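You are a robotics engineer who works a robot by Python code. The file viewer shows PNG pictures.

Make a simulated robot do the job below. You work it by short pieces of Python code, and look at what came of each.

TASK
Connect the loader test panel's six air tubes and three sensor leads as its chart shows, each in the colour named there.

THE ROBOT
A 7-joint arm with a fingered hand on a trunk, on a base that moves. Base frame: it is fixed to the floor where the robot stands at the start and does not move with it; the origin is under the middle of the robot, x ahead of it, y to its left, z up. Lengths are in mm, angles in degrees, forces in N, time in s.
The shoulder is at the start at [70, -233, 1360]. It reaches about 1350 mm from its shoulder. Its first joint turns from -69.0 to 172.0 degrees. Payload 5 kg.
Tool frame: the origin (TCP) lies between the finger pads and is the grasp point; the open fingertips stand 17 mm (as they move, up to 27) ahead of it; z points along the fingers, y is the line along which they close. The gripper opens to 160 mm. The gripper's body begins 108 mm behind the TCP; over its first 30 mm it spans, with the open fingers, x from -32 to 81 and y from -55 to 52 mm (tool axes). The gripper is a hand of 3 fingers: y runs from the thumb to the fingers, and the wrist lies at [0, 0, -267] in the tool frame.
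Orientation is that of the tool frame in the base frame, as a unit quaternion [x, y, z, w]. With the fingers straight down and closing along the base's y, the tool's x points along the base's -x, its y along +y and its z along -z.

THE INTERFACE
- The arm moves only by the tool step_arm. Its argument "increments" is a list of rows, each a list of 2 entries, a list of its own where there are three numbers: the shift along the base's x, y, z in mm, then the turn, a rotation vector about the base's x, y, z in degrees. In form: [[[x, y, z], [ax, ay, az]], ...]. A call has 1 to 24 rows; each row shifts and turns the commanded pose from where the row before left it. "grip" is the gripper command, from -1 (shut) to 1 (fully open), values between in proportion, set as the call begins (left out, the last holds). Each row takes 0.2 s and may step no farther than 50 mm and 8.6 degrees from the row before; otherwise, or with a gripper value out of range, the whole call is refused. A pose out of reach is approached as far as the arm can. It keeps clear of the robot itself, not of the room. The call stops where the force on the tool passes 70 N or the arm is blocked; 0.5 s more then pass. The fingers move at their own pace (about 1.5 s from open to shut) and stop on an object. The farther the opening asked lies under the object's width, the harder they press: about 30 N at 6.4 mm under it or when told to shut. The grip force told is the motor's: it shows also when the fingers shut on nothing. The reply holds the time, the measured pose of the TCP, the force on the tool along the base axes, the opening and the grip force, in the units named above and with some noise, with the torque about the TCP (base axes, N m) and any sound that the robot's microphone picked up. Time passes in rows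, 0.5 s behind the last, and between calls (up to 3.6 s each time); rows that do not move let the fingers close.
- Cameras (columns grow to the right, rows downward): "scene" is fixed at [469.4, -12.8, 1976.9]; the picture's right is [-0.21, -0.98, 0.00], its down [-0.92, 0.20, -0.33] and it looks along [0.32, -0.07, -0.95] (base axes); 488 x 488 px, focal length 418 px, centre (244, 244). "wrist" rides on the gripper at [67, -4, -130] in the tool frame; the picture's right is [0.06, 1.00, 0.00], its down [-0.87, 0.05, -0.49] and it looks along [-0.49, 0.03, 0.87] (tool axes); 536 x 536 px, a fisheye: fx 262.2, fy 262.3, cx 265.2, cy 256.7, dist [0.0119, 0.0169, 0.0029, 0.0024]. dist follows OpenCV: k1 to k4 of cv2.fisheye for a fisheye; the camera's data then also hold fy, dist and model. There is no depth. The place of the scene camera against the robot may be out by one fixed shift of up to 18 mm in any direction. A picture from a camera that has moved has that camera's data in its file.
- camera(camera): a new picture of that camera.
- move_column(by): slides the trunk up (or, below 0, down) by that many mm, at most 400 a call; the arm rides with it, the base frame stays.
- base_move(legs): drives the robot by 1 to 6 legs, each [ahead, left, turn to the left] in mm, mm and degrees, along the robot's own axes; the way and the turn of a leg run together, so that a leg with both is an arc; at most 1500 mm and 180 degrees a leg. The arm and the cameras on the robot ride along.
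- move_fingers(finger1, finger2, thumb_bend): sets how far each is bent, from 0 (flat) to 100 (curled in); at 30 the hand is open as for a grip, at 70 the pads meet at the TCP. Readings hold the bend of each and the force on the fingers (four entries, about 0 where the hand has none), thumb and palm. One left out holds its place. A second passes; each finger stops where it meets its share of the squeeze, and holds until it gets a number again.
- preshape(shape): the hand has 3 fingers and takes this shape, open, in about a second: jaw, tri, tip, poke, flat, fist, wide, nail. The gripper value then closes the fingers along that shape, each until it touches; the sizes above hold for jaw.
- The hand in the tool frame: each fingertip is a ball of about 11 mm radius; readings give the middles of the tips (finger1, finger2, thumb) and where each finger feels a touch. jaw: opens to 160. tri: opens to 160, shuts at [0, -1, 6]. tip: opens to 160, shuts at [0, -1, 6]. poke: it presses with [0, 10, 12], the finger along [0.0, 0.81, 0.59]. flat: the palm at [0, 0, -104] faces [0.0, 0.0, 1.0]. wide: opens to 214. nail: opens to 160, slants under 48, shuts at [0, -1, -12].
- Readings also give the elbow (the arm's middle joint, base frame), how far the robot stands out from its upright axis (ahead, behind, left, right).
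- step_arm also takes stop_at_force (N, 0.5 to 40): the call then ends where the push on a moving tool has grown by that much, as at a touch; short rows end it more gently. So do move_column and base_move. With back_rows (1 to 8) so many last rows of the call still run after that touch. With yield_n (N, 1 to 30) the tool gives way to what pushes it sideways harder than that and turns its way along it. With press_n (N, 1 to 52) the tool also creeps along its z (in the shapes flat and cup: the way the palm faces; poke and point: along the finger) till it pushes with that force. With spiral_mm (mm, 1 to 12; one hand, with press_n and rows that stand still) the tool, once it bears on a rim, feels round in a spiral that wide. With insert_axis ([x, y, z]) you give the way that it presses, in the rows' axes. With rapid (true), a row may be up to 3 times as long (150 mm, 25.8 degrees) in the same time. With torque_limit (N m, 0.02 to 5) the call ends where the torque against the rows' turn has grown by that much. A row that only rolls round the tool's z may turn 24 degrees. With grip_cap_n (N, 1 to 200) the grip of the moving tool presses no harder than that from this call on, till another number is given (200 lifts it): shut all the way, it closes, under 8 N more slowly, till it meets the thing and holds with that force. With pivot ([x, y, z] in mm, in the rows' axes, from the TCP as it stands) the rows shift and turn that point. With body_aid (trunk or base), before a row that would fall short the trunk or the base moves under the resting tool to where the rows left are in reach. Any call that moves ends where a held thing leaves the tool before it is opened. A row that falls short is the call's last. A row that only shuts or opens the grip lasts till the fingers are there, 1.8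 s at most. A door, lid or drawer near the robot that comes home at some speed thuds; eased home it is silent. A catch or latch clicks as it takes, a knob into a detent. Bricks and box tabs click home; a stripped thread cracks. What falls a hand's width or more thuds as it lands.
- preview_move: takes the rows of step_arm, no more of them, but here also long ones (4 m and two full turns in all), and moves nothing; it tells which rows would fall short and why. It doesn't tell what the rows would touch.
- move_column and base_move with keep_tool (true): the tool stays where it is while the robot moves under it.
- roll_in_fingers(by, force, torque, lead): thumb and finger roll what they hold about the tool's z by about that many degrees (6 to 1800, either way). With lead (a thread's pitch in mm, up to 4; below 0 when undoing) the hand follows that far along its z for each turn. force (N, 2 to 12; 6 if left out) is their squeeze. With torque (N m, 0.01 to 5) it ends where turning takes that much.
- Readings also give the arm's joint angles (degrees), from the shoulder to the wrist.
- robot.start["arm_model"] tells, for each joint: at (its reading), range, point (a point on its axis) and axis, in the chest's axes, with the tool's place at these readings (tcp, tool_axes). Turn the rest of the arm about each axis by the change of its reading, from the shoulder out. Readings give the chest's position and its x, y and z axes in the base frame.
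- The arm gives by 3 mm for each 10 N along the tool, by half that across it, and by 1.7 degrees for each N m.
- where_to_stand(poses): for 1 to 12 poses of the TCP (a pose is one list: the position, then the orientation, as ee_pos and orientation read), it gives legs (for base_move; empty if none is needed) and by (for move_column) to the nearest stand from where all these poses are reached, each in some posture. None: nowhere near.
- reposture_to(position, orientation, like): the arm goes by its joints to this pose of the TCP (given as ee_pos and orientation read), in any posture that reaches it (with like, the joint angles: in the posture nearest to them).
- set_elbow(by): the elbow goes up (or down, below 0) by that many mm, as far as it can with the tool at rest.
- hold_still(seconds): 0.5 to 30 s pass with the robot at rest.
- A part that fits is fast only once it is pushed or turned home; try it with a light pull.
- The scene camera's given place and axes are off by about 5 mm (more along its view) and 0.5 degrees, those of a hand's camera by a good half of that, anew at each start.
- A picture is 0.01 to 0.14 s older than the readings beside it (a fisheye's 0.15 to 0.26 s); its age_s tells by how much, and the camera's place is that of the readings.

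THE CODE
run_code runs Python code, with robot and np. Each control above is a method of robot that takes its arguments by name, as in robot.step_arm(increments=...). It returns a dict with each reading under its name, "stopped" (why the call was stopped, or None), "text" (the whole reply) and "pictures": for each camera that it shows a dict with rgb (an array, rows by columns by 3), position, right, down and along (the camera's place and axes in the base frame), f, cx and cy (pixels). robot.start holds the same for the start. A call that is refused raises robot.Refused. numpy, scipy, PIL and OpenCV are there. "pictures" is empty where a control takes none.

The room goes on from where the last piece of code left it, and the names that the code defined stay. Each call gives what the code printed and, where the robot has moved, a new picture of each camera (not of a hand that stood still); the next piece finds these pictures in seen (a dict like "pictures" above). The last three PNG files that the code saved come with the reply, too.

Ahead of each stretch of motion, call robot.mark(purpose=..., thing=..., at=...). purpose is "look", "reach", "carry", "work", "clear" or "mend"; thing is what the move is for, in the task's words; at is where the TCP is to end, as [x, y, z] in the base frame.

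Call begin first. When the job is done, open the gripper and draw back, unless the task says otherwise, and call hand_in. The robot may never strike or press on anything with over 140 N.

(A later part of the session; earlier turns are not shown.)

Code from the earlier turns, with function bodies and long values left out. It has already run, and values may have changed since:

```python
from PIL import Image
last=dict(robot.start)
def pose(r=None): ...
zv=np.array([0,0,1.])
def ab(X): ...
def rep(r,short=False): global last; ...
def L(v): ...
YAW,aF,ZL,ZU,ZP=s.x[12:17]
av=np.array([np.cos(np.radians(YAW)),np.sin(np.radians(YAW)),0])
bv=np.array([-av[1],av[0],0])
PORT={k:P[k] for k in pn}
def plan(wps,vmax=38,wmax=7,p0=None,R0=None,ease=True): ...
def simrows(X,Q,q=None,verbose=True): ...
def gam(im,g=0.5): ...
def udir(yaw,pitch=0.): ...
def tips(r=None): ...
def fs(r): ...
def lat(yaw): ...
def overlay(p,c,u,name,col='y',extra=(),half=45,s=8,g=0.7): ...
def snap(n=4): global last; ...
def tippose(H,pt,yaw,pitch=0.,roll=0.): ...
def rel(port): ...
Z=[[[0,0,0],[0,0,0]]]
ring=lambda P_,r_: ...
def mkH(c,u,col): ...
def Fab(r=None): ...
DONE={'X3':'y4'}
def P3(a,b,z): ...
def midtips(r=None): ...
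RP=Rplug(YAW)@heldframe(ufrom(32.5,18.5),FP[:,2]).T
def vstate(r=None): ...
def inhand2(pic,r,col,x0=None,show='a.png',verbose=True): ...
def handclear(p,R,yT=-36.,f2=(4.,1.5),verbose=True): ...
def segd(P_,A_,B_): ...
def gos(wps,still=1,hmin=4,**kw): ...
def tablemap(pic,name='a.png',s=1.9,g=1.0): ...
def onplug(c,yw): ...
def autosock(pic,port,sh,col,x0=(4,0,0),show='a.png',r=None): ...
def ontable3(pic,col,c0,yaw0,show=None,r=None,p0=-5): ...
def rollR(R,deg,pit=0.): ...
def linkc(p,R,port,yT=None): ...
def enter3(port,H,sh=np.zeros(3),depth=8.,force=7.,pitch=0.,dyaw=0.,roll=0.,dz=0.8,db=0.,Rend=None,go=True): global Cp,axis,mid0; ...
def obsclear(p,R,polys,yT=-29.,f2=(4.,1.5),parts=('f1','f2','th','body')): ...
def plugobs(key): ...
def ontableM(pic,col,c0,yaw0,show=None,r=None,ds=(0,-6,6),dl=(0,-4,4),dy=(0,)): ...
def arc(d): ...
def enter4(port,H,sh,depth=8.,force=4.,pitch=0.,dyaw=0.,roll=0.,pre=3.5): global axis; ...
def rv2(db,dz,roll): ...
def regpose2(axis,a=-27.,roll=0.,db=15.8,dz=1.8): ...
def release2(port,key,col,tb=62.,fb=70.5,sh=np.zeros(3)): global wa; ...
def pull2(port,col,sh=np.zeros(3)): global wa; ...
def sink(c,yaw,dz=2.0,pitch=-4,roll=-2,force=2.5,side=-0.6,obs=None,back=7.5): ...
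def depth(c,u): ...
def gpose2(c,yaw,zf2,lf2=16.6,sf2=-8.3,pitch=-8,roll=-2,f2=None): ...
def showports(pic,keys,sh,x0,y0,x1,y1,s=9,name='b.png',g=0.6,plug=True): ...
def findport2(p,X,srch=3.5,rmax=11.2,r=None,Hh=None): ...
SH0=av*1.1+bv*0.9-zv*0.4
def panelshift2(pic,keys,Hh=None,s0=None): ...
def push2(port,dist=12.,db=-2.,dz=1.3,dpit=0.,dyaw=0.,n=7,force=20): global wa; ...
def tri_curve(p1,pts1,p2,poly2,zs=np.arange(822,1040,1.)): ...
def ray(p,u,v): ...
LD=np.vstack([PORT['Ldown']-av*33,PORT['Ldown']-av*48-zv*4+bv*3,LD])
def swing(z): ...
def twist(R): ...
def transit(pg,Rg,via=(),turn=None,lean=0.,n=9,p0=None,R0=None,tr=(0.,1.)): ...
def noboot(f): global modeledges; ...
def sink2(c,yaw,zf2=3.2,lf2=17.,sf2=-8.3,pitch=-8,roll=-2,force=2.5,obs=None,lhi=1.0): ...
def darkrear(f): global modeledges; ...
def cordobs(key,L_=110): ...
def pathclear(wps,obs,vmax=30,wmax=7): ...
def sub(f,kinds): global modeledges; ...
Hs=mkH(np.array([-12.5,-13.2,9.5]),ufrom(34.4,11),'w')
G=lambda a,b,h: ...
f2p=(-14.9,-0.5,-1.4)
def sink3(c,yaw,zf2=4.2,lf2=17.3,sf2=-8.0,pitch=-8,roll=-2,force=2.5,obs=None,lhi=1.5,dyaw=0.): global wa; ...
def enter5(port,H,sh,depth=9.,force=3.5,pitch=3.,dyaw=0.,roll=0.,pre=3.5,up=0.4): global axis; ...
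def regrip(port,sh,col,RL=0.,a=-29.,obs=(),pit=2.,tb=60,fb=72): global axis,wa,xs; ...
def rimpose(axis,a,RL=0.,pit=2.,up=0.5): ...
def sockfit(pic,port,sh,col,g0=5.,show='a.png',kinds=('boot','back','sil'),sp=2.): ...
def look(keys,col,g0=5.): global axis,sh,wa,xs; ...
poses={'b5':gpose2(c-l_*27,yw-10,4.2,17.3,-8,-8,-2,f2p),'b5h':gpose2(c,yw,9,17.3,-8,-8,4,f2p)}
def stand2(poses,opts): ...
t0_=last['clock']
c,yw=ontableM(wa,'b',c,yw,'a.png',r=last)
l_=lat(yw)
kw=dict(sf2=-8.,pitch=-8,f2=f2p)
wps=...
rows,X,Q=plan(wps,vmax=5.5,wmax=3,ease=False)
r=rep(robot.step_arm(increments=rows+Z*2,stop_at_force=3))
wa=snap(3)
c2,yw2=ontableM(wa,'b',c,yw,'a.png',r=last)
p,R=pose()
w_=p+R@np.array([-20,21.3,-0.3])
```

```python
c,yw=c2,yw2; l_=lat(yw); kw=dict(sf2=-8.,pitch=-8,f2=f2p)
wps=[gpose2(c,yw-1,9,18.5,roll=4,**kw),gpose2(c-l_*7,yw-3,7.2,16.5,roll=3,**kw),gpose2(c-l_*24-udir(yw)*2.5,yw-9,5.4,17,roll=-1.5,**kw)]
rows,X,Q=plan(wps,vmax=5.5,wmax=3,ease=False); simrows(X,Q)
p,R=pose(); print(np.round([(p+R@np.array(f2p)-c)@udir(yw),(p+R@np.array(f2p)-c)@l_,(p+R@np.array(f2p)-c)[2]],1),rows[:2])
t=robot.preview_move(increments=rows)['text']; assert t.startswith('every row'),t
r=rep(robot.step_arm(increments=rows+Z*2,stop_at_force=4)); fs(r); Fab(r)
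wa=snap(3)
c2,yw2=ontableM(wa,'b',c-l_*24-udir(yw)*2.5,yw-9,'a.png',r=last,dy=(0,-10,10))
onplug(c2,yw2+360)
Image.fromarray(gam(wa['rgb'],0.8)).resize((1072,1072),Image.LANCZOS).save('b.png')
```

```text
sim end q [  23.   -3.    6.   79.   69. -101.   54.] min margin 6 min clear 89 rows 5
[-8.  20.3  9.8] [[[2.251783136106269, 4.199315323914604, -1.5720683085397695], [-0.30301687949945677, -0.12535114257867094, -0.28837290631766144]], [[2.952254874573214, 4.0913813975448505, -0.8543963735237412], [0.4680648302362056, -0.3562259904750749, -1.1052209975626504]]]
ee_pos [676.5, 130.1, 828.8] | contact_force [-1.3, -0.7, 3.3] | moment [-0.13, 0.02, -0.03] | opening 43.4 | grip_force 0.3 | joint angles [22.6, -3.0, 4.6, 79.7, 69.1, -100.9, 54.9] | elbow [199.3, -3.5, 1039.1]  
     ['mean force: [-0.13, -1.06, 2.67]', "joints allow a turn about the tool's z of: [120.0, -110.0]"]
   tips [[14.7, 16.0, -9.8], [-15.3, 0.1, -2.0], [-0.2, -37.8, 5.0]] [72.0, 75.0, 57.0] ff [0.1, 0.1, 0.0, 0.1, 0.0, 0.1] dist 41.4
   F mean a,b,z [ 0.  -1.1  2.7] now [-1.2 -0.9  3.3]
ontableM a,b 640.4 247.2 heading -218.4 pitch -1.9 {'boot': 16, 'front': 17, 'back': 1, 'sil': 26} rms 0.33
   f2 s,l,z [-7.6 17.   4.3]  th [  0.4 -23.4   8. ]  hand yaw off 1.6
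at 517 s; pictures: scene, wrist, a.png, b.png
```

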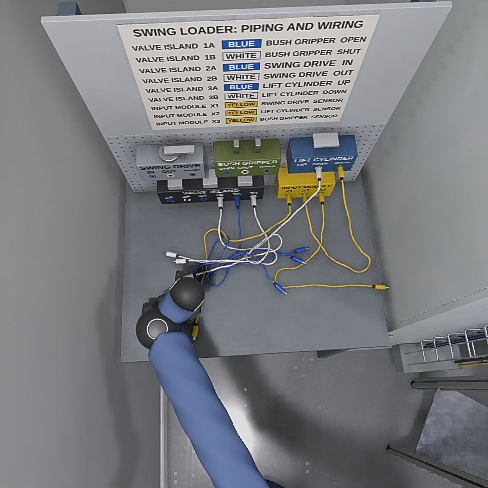

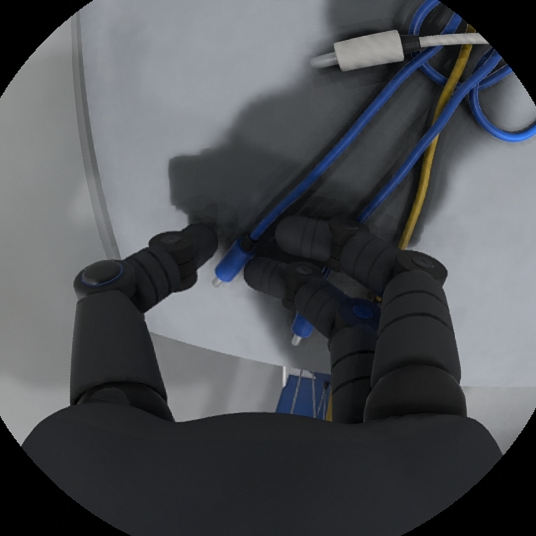

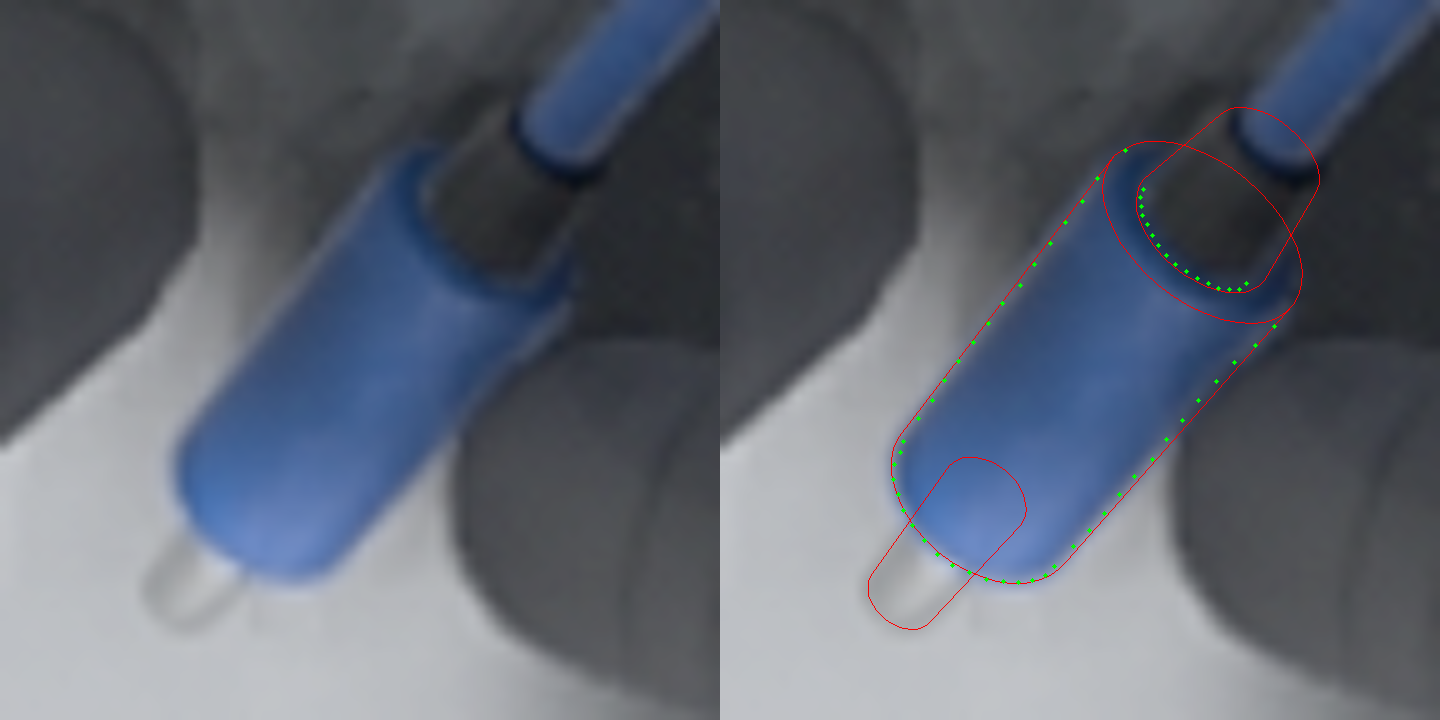

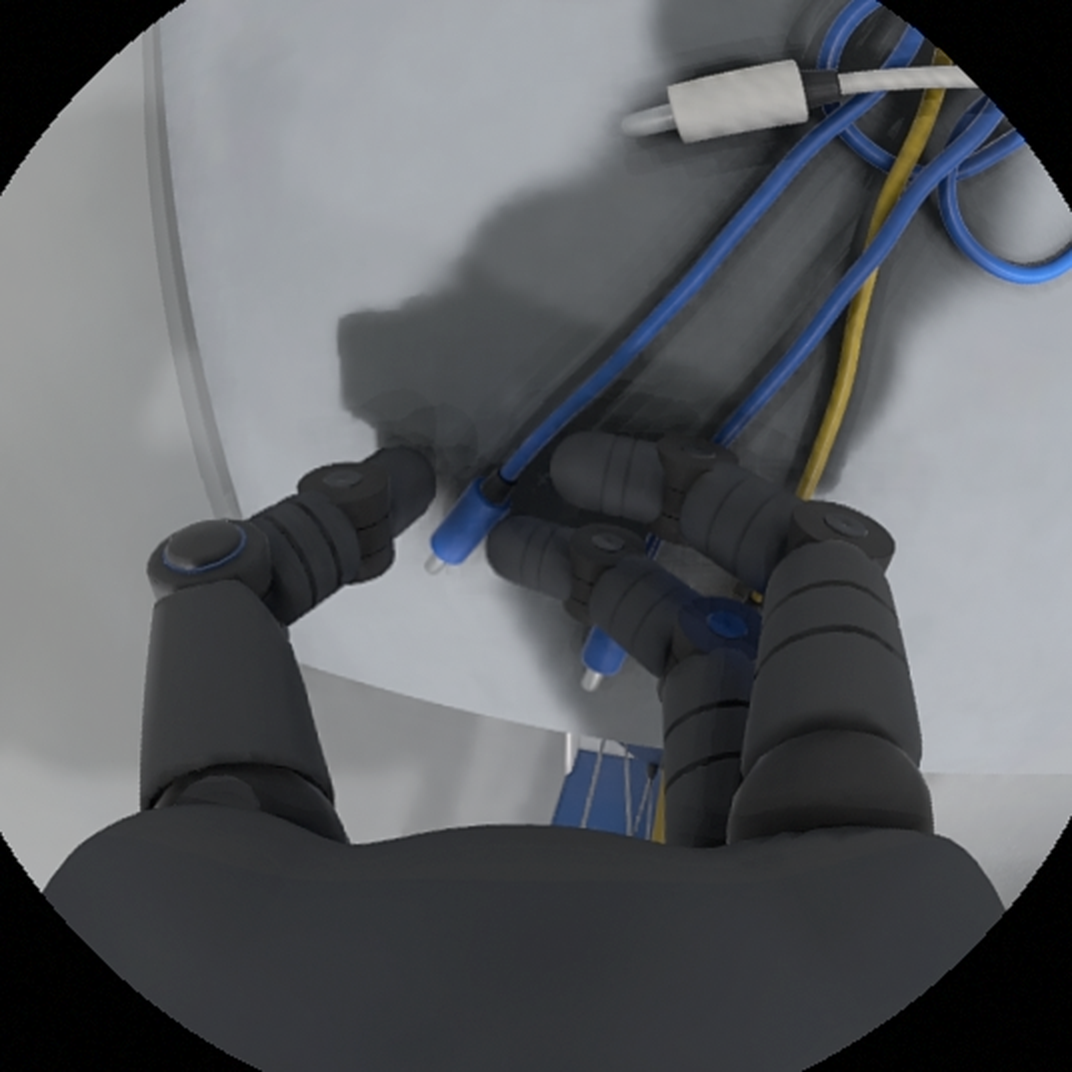

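```python
c,yw=c2,yw2
r=rep(robot.move_fingers(thumb_bend=64.7)); fs(r); Fab(r); vstate()
wa=snap(2); c3,yw3=ontableM(wa,'b',c,yw,'a.png',r=last); onplug(c3,yw3+360)
```

```text
ee_pos [678.4, 131.3, 831.7] | contact_force [-0.7, 0.7, 5.2] | moment [0.0, -0.03, -0.04] | opening 30.1 | grip_force 8.9 | joint angles [22.6, -3.2, 5.0, 79.8, 69.1, -100.9, 54.7] | elbow [197.4, -5.0, 1040.0]  
     ['mean force: [-0.08, 0.06, 4.22]', 'touch: [-, [-11.4, -3.0, 2.2], [-1.5, -17.1, 9.2]]']
   tips [[14.8, 16.5, -9.2], [-14.5, 1.8, 0.0], [0.2, -22.5, 4.7]] [71.0, 74.0, 65.0] ff [0.0, 7.9, 0.0, 0.1, 9.9, 0.0] dist 28.8
   F mean a,b,z [-0.1  0.   4.2] now [-0.8  0.6  5.2]
   dist 28.8  f2 touch offset [ 3.1 -4.8  2.2] 6.1  thumb offset [-1.7  5.4  4.5]
ontableM a,b 641.5 243.3 heading -221.9 pitch -2.0 {'boot': 12, 'front': 14, 'back': 0, 'sil': 6} rms 0.23
   f2 s,l,z [-6.3 14.   1.5]  th [ -3.6 -14.6   3.7]  hand yaw off 5.1
at 518 s; pictures: scene, wrist, a.png
```

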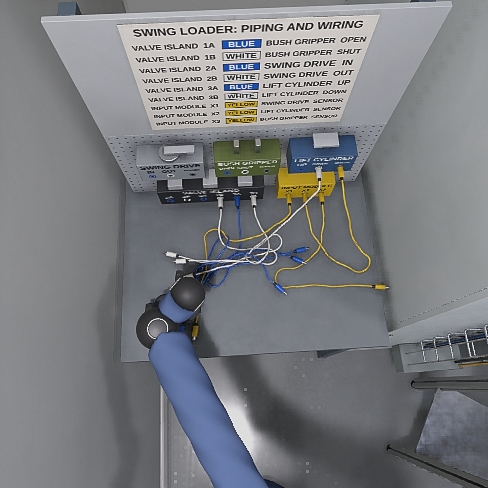

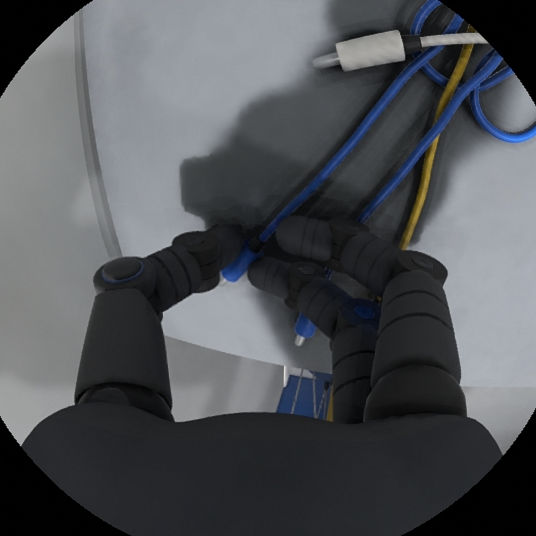

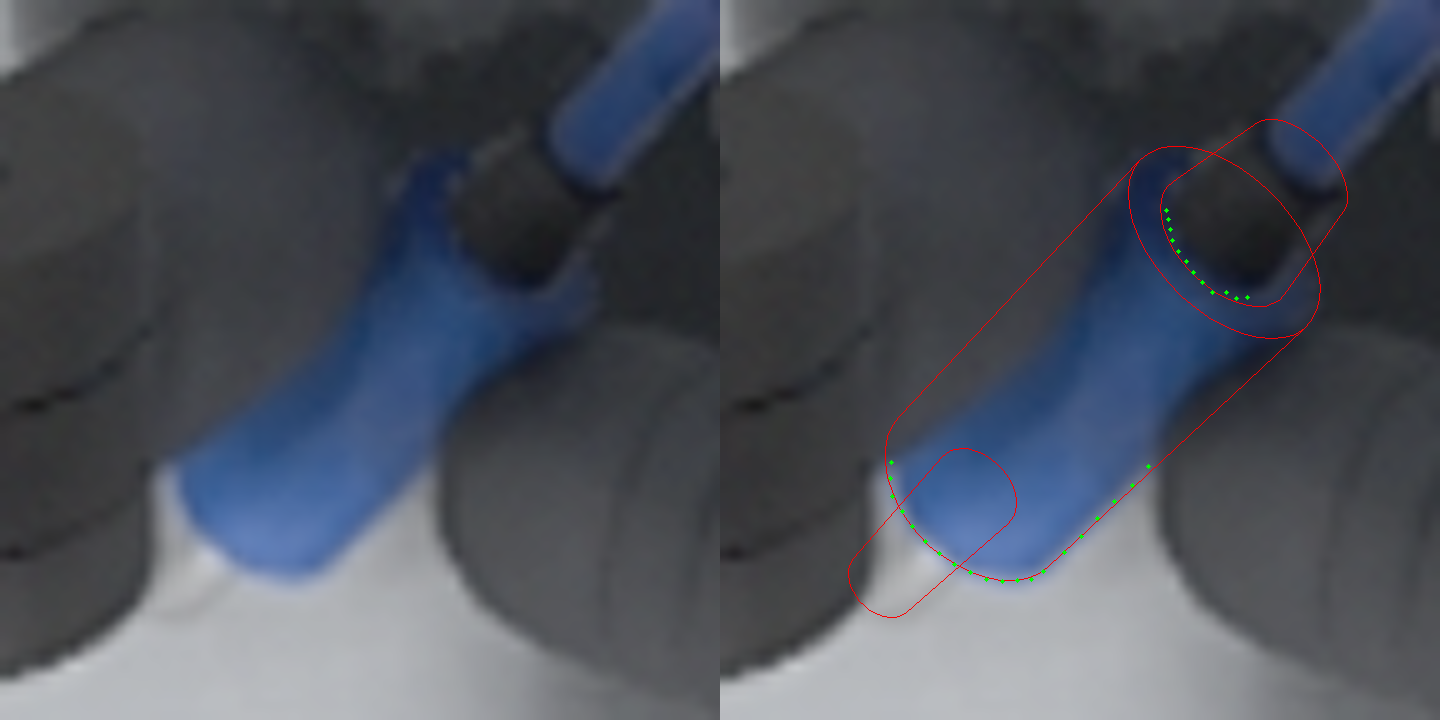

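```python
key='2A'; port=PORT[key]; RL=0.; col='b'
robot.mark(purpose='carry',thing='blue air tube to valve island 2A',at=L(tippose(Hs,port+av*9,YAW,3,RL)[0]))
r=rep(robot.step_arm(increments=[[[0,0,3],[0,0,0]],[[0,0,7],[0,0,0]],[[0,-2,10],[0,0,0]],[[0,-2,6],[0,0,0]]]+Z)); fs(r); Fab(r); vstate()
wa=snap(3); cH,uH,x=inhand2(wa,last,col,x0=(-13,-12,9.5,33,11)); H=mkH(cH,uH,col)
```

```text
ee_pos [679.3, 127.1, 853.4] | contact_force [-0.5, -0.4, 0.0] | moment [0.0, -0.01, -0.01] | opening 29.5 | grip_force 8.1 | joint angles [22.2, 0.2, 0.5, 82.4, 69.1, -105.5, 58.6] | elbow [207.1, -31.7, 1034.3]  
     ['touch: [-, [-10.7, -2.7, 4.1], [-4.7, -14.9, 5.4]]', "joints allow a turn about the tool's z of: [120.0, -130.0]"]
   tips [[14.8, 16.5, -9.2], [-14.5, 1.8, 0.0], [0.2, -22.5, 4.7]] [71.0, 74.0, 65.0] ff [0.0, 8.6, 0.0, 0.1, 8.5, 0.0] dist 28.8
   F mean a,b,z [-0.4 -0.5  0. ] now [-0.4 -0.5  0. ]
   dist 28.8  f2 touch offset [ 3.8 -4.5  4.1] 7.2  thumb offset [-4.9  7.6  0.7]
inhand c [-13.24 -12.52   9.3 ] phi,tilt [34.39 11.36] sd [0.74 0.14 1.17 0.41 0.84] dT 16.2 d2 14.7 dM 3.2 s_T -20.0 s_2 -22.5 tip [-35.73 -27.91  14.78] {'boot': 17, 'front': 14, 'back': 3, 'sil': 6} rms 0.24
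at 520 s; pictures: scene, wrist, a.png
```

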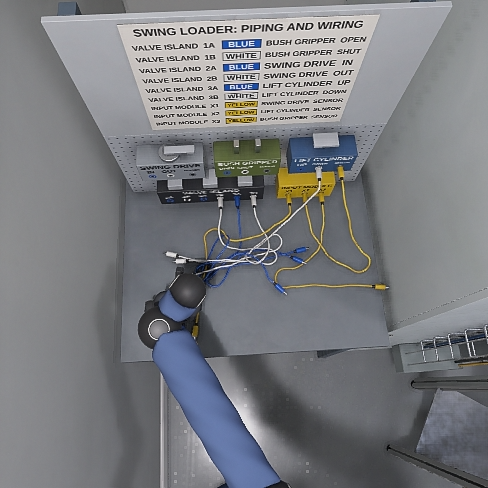

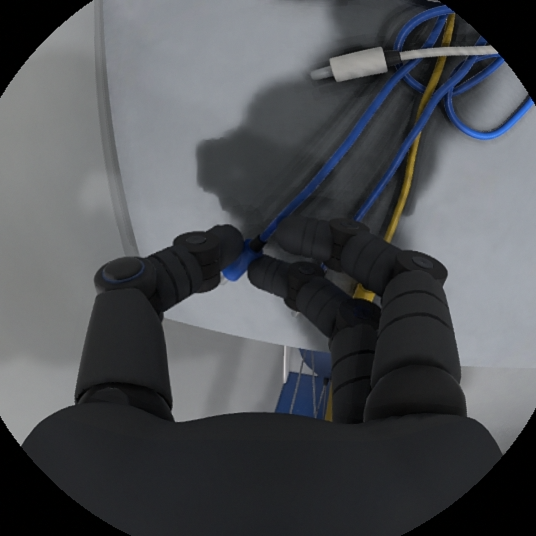

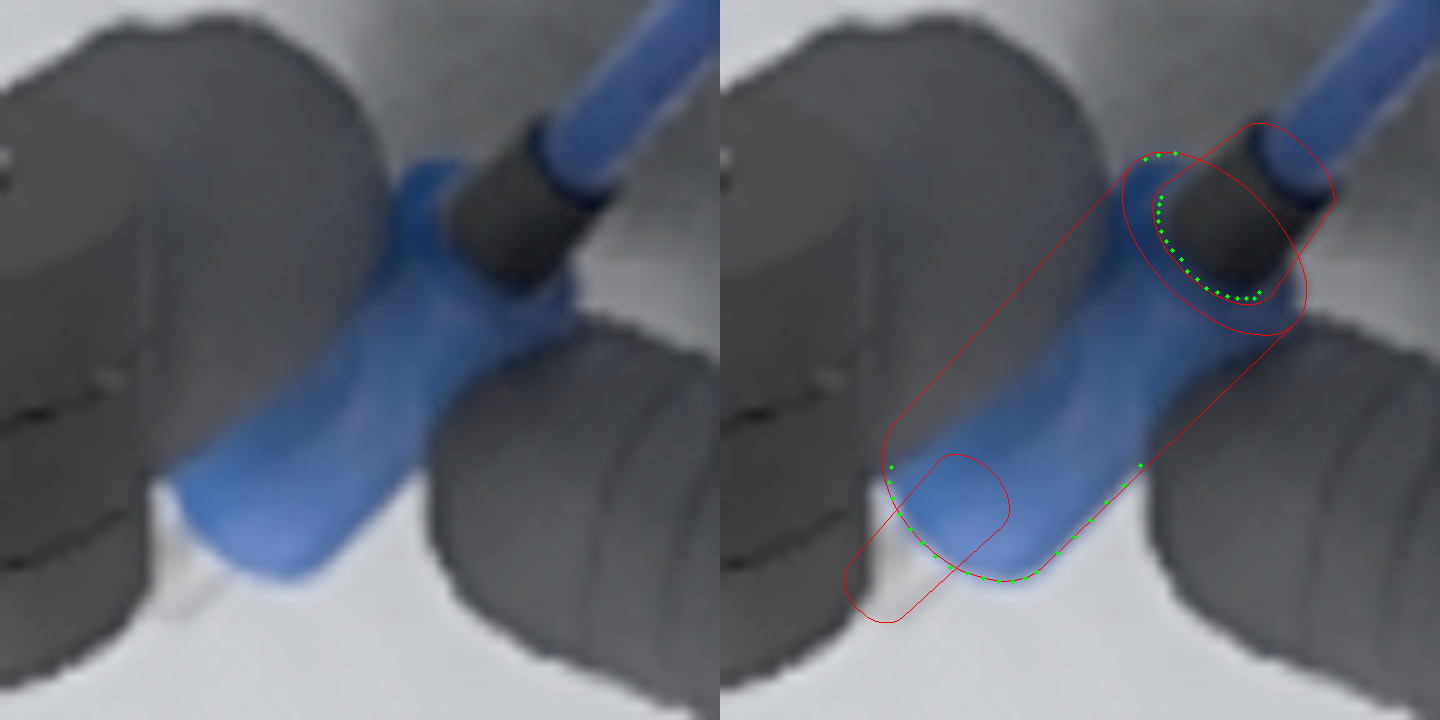

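```python
print(LD, DONE)
obs=[plugobs('2B')[0],cordobs('2B'),(LD,2.5)]
pg,Rg=tippose(H,port+SH0-av*14+zv*1.5,YAW,3,RL)
pm=pg-av*45+zv*14
wps=transit(pm,Rg,via=[P3(640,170,895),P3(700,95,905),P3(800,80,905)],turn=215,lean=8,n=10,tr=(0.02,0.95))+[(pg,Rg)]
X,Q=pathclear(wps,obs)
for x_,q in zip(X[::3],Q[::3]):
    u_=q.as_matrix()@H['u']; print(np.round(ab(x_)),round(x_[2]),round(np.degrees(np.arctan2(u_@bv,u_@av))),round(np.degrees(np.arcsin(u_[2]))))
```

```text
[[ 903.99 -320.72 1023.8 ]
 [ 889.59 -315.55 1019.8 ]
 [ 869.37 -289.27 1004.  ]
 [ 861.12 -273.03  992.  ]
 [ 853.13 -250.    969.  ]
 [ 842.33 -222.77  946.  ]
 [ 834.42 -200.71  926.  ]
 [ 824.96 -172.75  896.  ]
 [ 821.89 -148.22  860.  ]
 [ 821.53 -128.73  828.  ]
 [ 811.47 -111.86  822.  ]] {'X3': 'y4', 'X2': 'y', 'LS': 'y', '3A': 'b', '3B': 'w', 'Ldown': 'w', 'X1': 'y', '2B': 'w3'}
   obs min [22.7 21.  78.5] at [37 37 29] box 23.5 rows 37
sim end q [ 39.  17.  -7.  55. -21. -85. -77.] min margin 9 min clear 63 rows 37
[653. 225.] 854 139 0
[641. 201.] 877 153 -8
[639. 178.] 892 172 -16
[646. 154.] 898 -168 -23
[662. 128.] 902 -146 -26
[684. 106.] 904 -124 -25
[707.  92.] 905 -103 -19
[734.  84.] 905 -84 -12
[766.  79.] 905 -66 -4
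[795.  81.] 905 -47 2
[821.  86.] 904 -28 5
[846. 105.] 898 -9 5
[903. 130.] 881 0 3
at 520 s; pictures: none, as the robot has not moved
```

```python
r=gos(wps,vmax=30,still=2); fs(r); Fab(r); vstate()
wa=snap(3); cH,uH,x=inhand2(wa,last,col,x0=x); H=mkH(cH,uH,col)
sh=panelshift2(wa,['1A','1B','2A'],H); rel(port+sh)
overlay(wa,port+sh-av*20,av,'b.png',col,extra=[ring(port+sh,9.6),proj_axis] if 'proj_axis' in globals() else [ring(port+sh,9.6)])
```

```text
sim end q [ 39.  17.  -7.  55. -21. -85. -77.] min margin 9 min clear 63 rows 37
   hand clear start 85 min 24 end 24
ee_pos [769.0, -33.2, 906.2] | contact_force [0.4, 0.3, 0.6] | moment [0.0, 0.04, -0.01] | opening 29.5 | grip_force 5.2 | joint angles [17.6, 9.9, 6.3, 91.3, 4.0, -94.8, -37.7] | elbow [208.1, -139.8, 1022.6]  
     ['touch: [-, [-9.9, -3.1, 9.1], [-4.9, -14.8, 6.6]]', "joints allow a turn about the tool's z of: [270.0, -200.0]"]
ee_pos [922.4, -6.2, 877.7] | contact_force [-0.6, 0.3, 0.0] | moment [-0.01, 0.02, -0.02] | opening 29.5 | grip_force 4.9 | joint angles [39.0, 17.0, -7.1, 56.1, -24.7, -85.9, -73.0] | elbow [382.2, -134.0, 1145.4]  
     ['mean force: [0.05, 0.24, -0.38]', 'touch: [-, [-10.4, -1.9, 8.7], [-4.4, -13.6, 6.7]]', "joints allow a turn about the tool's z of: [360.0, -210.0]"]
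   tips [[14.8, 16.5, -9.2], [-14.8, 3.5, -0.1], [0.2, -22.5, 4.7]] [71.0, 74.0, 65.0] ff [0.1, 5.5, 0.0, 0.1, 5.2, 0.0] dist 30.4
   F mean a,b,z [ 0.   0.2 -0.4] now [-0.6  0.2  0. ]
   dist 30.4  f2 touch offset [ 4.4 -5.4  8.8] 11.2  thumb offset [-4.6  8.9  2. ]
inhand c [-13.23 -12.24   8.59] phi,tilt [31.35  0.48] sd [0.97 0.17 1.48 0.52 1.5 ] dT 16.2 d2 16.7 dM 1.2 s_T -20.0 s_2 -20.7 tip [-36.97 -26.71   8.82] {'boot': 14, 'front': 16, 'back': 2, 'sil': 3} rms 0.21
      1A [ 1.4 -1.1] cost 0.21 vis 1.00
      1B [ 0.7 -0.9] cost 0.01 vis 1.00
      2A [2.7 1.1] cost 0.06 vis 0.30
   panel shift a,b,z [ 2.1  2.4 -1.8] cost 20.9
   tip rel. port: along -17.5 left 2.3 up 9.1 | yaw 4.7 pitch 13.1
at 532 s; pictures: scene, wrist, a.png, b.png
```

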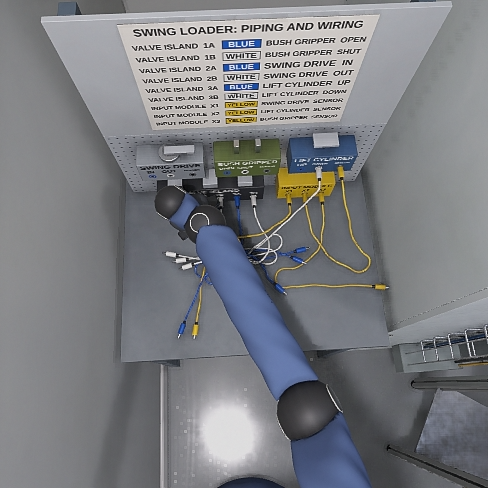

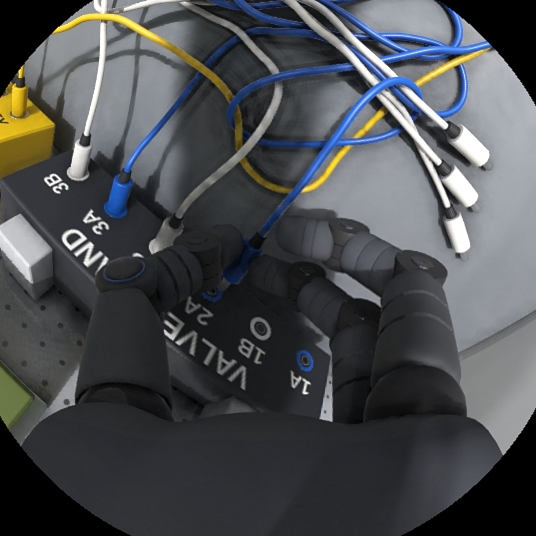

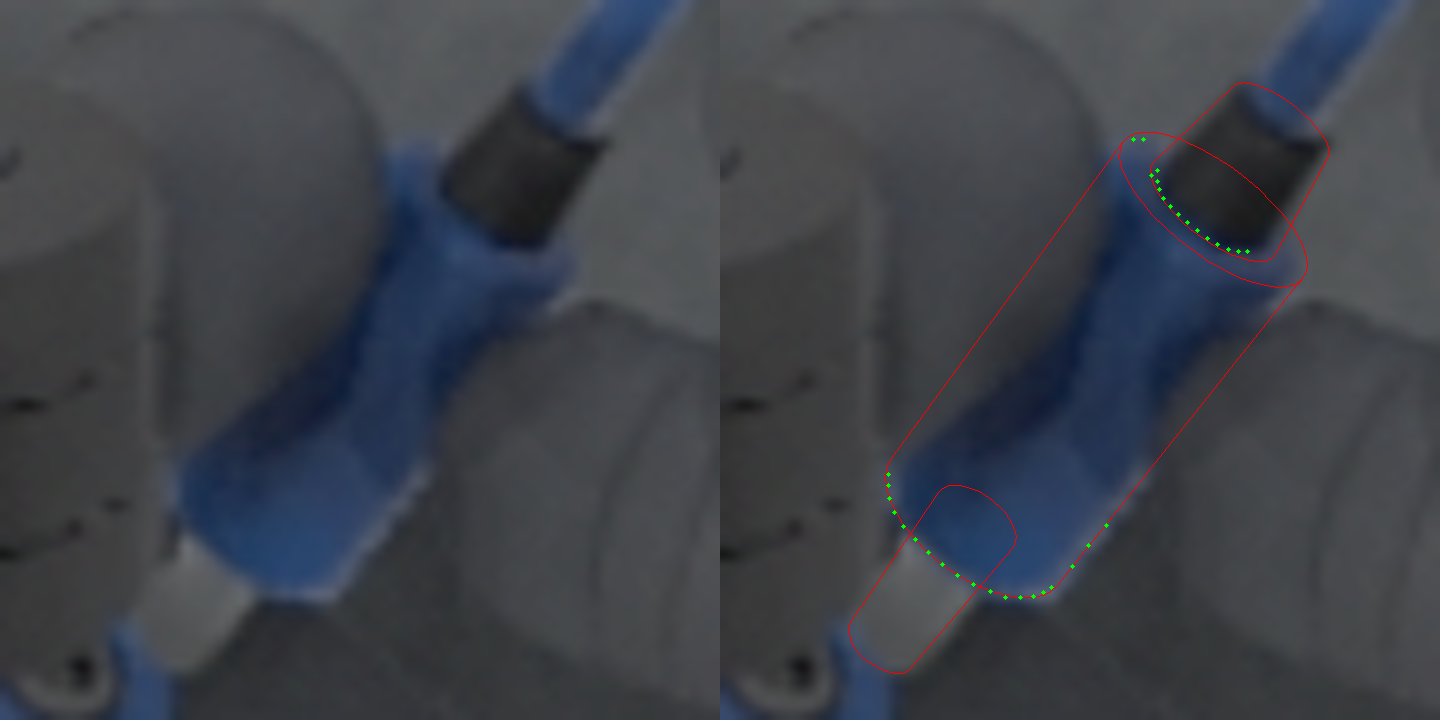

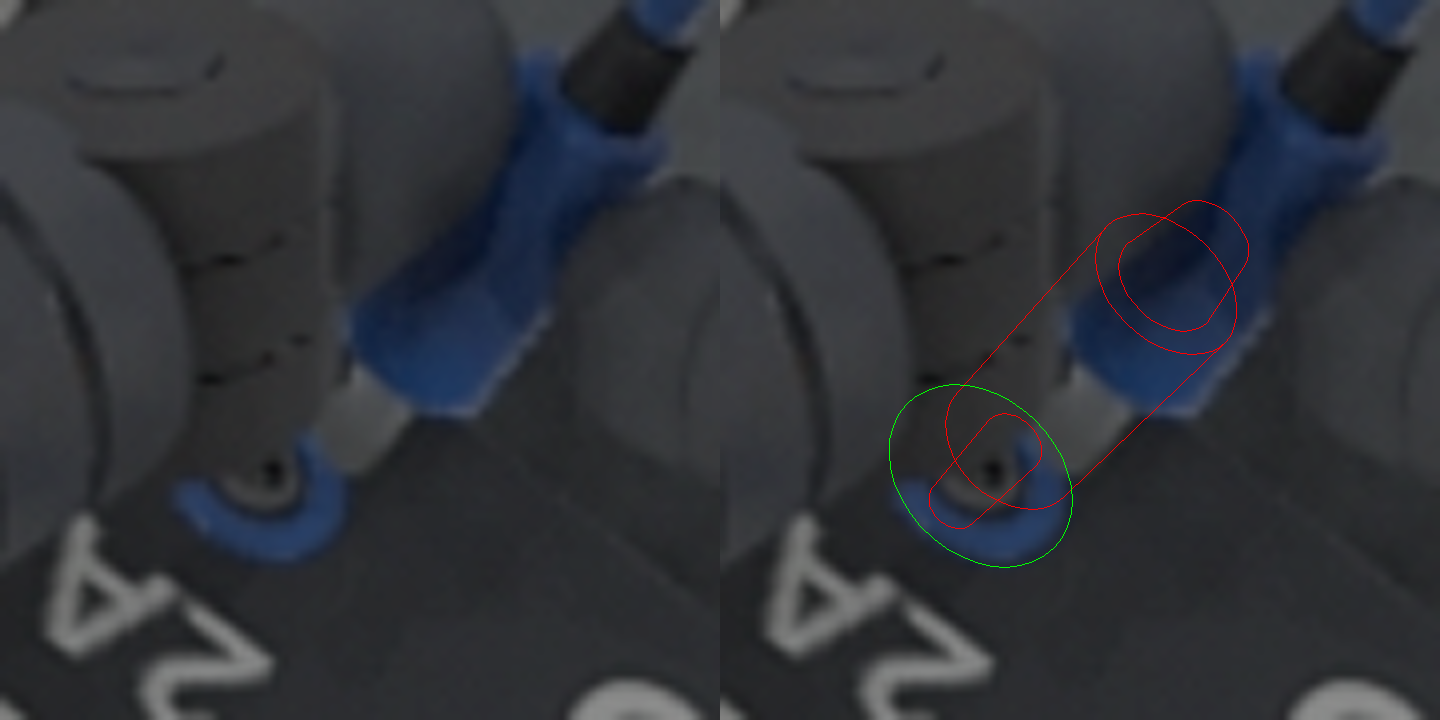

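```python
sh=panelshift2(wa,['1A','1B'],H); rel(port+sh)
Lp=(H['tip']-midtips())@H['u']; print('Lp',Lp)
yT=last['fingertips'][2][1]; f2_=tuple(last['fingertips'][1][1:])
for pit in (13,11,9,7,5):
    for dy in (0,3):
        w2=tippose(H,port+sh+av*9+zv*(1+Lp*np.sin(np.radians(pit))),YAW+dy,pit,0)
        print(pit,dy,end=' '); handclear(*w2,yT,f2_); print('     link %.1f'%linkc(*w2,port), obsclear(*w2,obs,yT,f2_))
p,R=pose(); print((R.T@av).round(2),(RP.T@av).round(2),(R.T@zv).round(2),(RP.T@zv).round(2))
```

```text
1A [ 1.4 -1.1] cost 0.21 vis 1.00
      1B [ 0.7 -0.9] cost 0.01 vis 1.00
   panel shift a,b,z [ 0.3  1.3 -0.6] cost 0.7
   tip rel. port: along -15.7 left 3.3 up 7.9 | yaw 4.7 pitch 13.1
Lp 34.34231482967957
13 0    hand clear {'f1': 49.1, 'f2': 14.9, 'th': 3.6, 'body': 14.3}
     link 10.7 [17.0, 23.3, 159.2]
13 3    hand clear {'f1': 49.6, 'f2': 15.4, 'th': 1.6, 'body': 17.4}
     link 9.3 [15.2, 21.9, 156.2]
11 0    hand clear {'f1': 49.0, 'f2': 15.2, 'th': 1.5, 'body': 9.3}
     link 9.1 [17.1, 23.2, 159.7]
11 3    hand clear {'f1': 49.6, 'f2': 15.8, 'th': -0.5, 'body': 12.4}
     link 7.6 [15.2, 21.9, 156.7]
9 0    hand clear {'f1': 48.9, 'f2': 15.6, 'th': -0.6, 'body': 4.3}
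     link 7.4 [17.1, 23.1, 160.1]
9 3    hand clear {'f1': 49.4, 'f2': 16.2, 'th': -2.6, 'body': 7.4}
     link 6.0 [15.1, 21.8, 157.2]
7 0    hand clear {'f1': 48.6, 'f2': 15.6, 'th': -2.8, 'body': -0.7}
     link 5.8 [17.1, 23.0, 159.9]
7 3    hand clear {'f1': 49.2, 'f2': 16.4, 'th': -4.7, 'body': 2.4}
     link 4.3 [15.1, 21.7, 157.8]
5 0    hand clear {'f1': 48.3, 'f2': 15.6, 'th': -4.9, 'body': -5.8}
     link 4.1 [17.1, 22.9, 159.8]
5 3    hand clear {'f1': 48.9, 'f2': 16.4, 'th': -6.9, 'body': -2.7}
     link 2.7 [15.1, 21.6, 158.5]
[-0.81 -0.53  0.25] [-0.8  -0.51  0.32] [-0.1  -0.29 -0.95] [-0.16 -0.33 -0.93]
at 532 s; pictures: none, as the robot has not moved
```

```python
print(last['clock'],last['ee_pos'])
wa=snap(3); cH,uH,x=inhand2(wa,last,col,x0=x,show=None); H=mkH(cH,uH,col); sh=panelshift2(wa,['1A','1B'],H); rel(port+sh)
robot.mark(purpose='work',thing='blue air tube into valve island 2A',at=L(tippose(H,port+av*14,YAW,10,RL)[0]))
r=enter5(port,H,sh,depth=9,pitch=10,roll=RL,up=1.2)
o=look(['1A','1B'],col,g0=6.)
```

```text
531.3 [921.6786108306252, -5.982351522037056, 878.1886483452746]
inhand c [-13.21 -12.22   8.51] phi,tilt [31.59  0.35] sd [0.91 0.17 1.4  0.5  1.45] dT 16.2 d2 16.6 dM 1.1 s_T -19.9 s_2 -20.7 tip [-36.89 -26.78   8.68] {'boot': 14, 'front': 16, 'back': 2, 'sil': 3} rms 0.20
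      1A [ 1.6 -1.5] cost 0.21 vis 1.00
      1B [ 0.9 -1.2] cost 0.02 vis 1.00
   panel shift a,b,z [ 0.1  1.4 -0.8] cost 1.0
   tip rel. port: along -15.5 left 3.2 up 8.2 | yaw 4.5 pitch 13.3
   box 0.2 link 8.1 rows 5+9
ee_pos [939.5, -10.0, 873.3] | contact_force [-1.0, 0.8, -0.7] | moment [0.02, 0.03, 0.07] | opening 28.7 | grip_force 4.0 | joint angles [44.3, 16.4, -8.0, 46.4, -22.5, -85.4, -72.5] | elbow [408.7, -114.1, 1181.1] | STOP stopped in row 12: the force on the tool changed by as much as was asked; the commanded pose now lies on the row's line, as far along as the tool got
     ['touch: [-, [-10.0, -4.5, 8.5], [-2.5, -15.5, 5.6]]', "joints allow a turn about the tool's z of: [360.0, -200.0]", "stopped in row 12: the force on the tool changed by as much as was asked; the commanded pose now lies on the row's line, as far along as the tool got"]
   tips [[14.8, 16.5, -9.2], [-14.9, 1.5, -0.3], [0.3, -21.4, 4.3]] [71.0, 75.0, 65.0] ff [0.0, 4.7, 0.0, 0.0, 3.5, 0.1] dist 27.9
   F mean a,b,z [-1.1  0.6 -0.7] now [-1.1  0.6 -0.7]
   dist 27.9  f2 touch offset [ 4.9 -6.   8.8] 11.7  thumb offset [-2.8  5.9  1.3]
      1B [ 0.6 -1.2] cost 0.04 vis 1.00
   panel shift a,b,z [ 0.5  1.2 -0.9] cost 0.4
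    f2 [-30.6  13.3   0.2] th [-31.6 -14.5   1.2] touch-f2 [-30.3   4.   -6.9] touch-th [-31.9  -8.4  -1.5]
   touch mid rel. axis [-31.1  -2.2  -4.2]
   sockfit gap 6.0 yaw 0.0 pitch 0.0 db 0.0 dz 0.0 sd [31622.8     6.      6. ] {'boot': 0, 'front': 0, 'back': 0, 'sil': 0} rms 9.00
   rear [-33.6  -0.    0. ] link 13.7
at 534 s; pictures: scene, wrist, a.png
```

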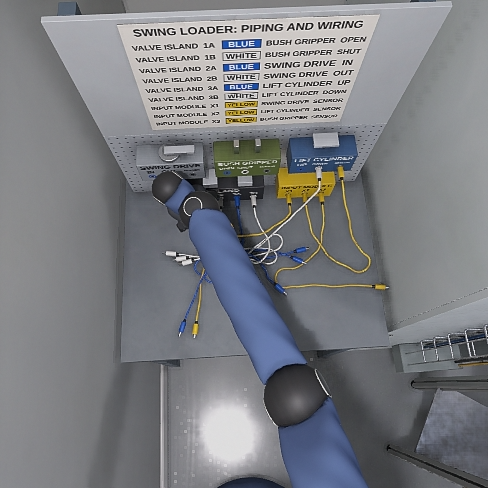

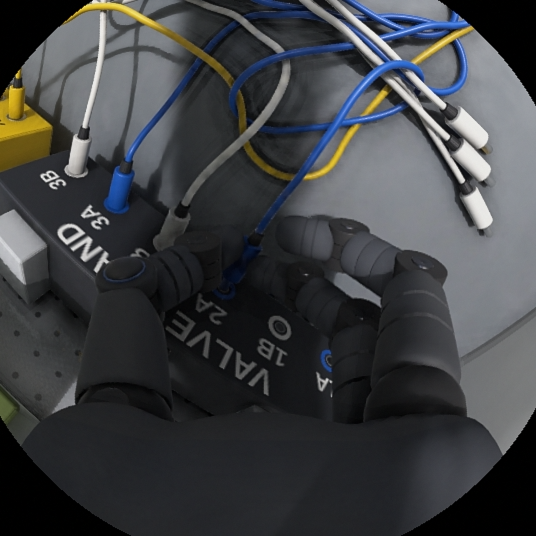

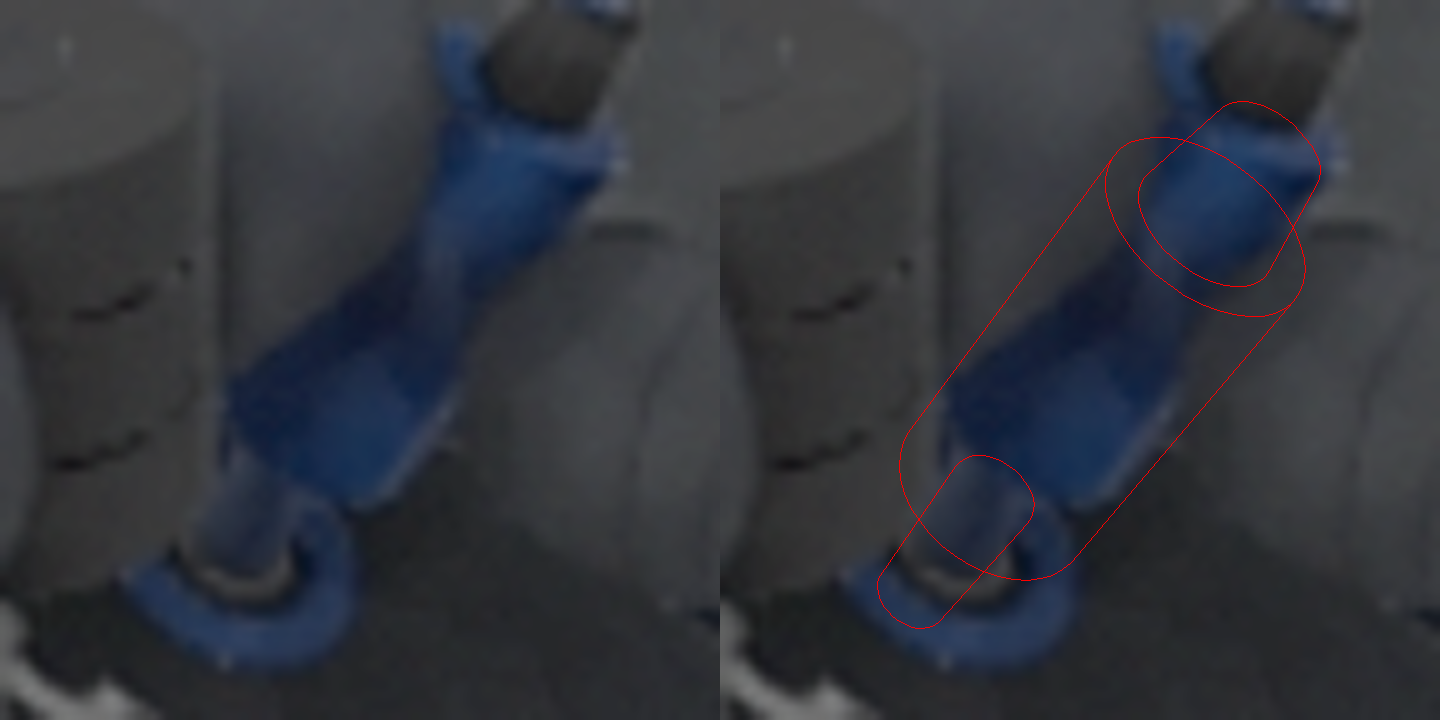

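```python
wa=snap(6); sh=panelshift2(wa,['1B'],s0=sh); axis=port+sh
xs=autosock(wa,port,sh,col,x0=(12,0,10),show='a.png')
xs2=sub(autosock,('boot','back','front'))(wa,port,sh,col,x0=(12,0,10),show='b.png')
cH,uH,x=inhand2(wa,last,col,x0=x+np.r_[4,2,0,0,0],show='c.png'); H=mkH(cH,uH,col); rel(port+sh)
```

```text
1B [ 0.1 -0.1] cost 0.04 vis 1.00
   panel shift a,b,z [ 0.4  1.3 -0.9] cost 0.0
   socket fit gap 10.3 yaw 3.3 pitch 12.8 db -0.1 dz -0.1 sd [0.5 0.5 1.6] {'boot': 15, 'front': 4, 'back': 4, 'sil': 2} rms 0.31
   socket fit gap 10.0 yaw 3.2 pitch 13.4 db -0.2 dz -0.1 sd [0.6 0.5 1.8] {'boot': 15, 'front': 4, 'back': 3, 'sil': 0} rms 0.31
inhand c [-12.13 -12.53   8.45] phi,tilt [28.78 -1.1 ] sd [0.76 0.2  1.29 0.68 1.43] dT 14.4 d2 16.2 dM 1.6 s_T -20.3 s_2 -18.0 tip [-36.49 -25.91   7.92] {'boot': 15, 'front': 4, 'back': 4, 'sil': 2} rms 0.36
   tip rel. port: along 2.7 left -0.1 up 0.7 | yaw 3.2 pitch 11.0
at 534 s; pictures: a.png, b.png, c.png
```

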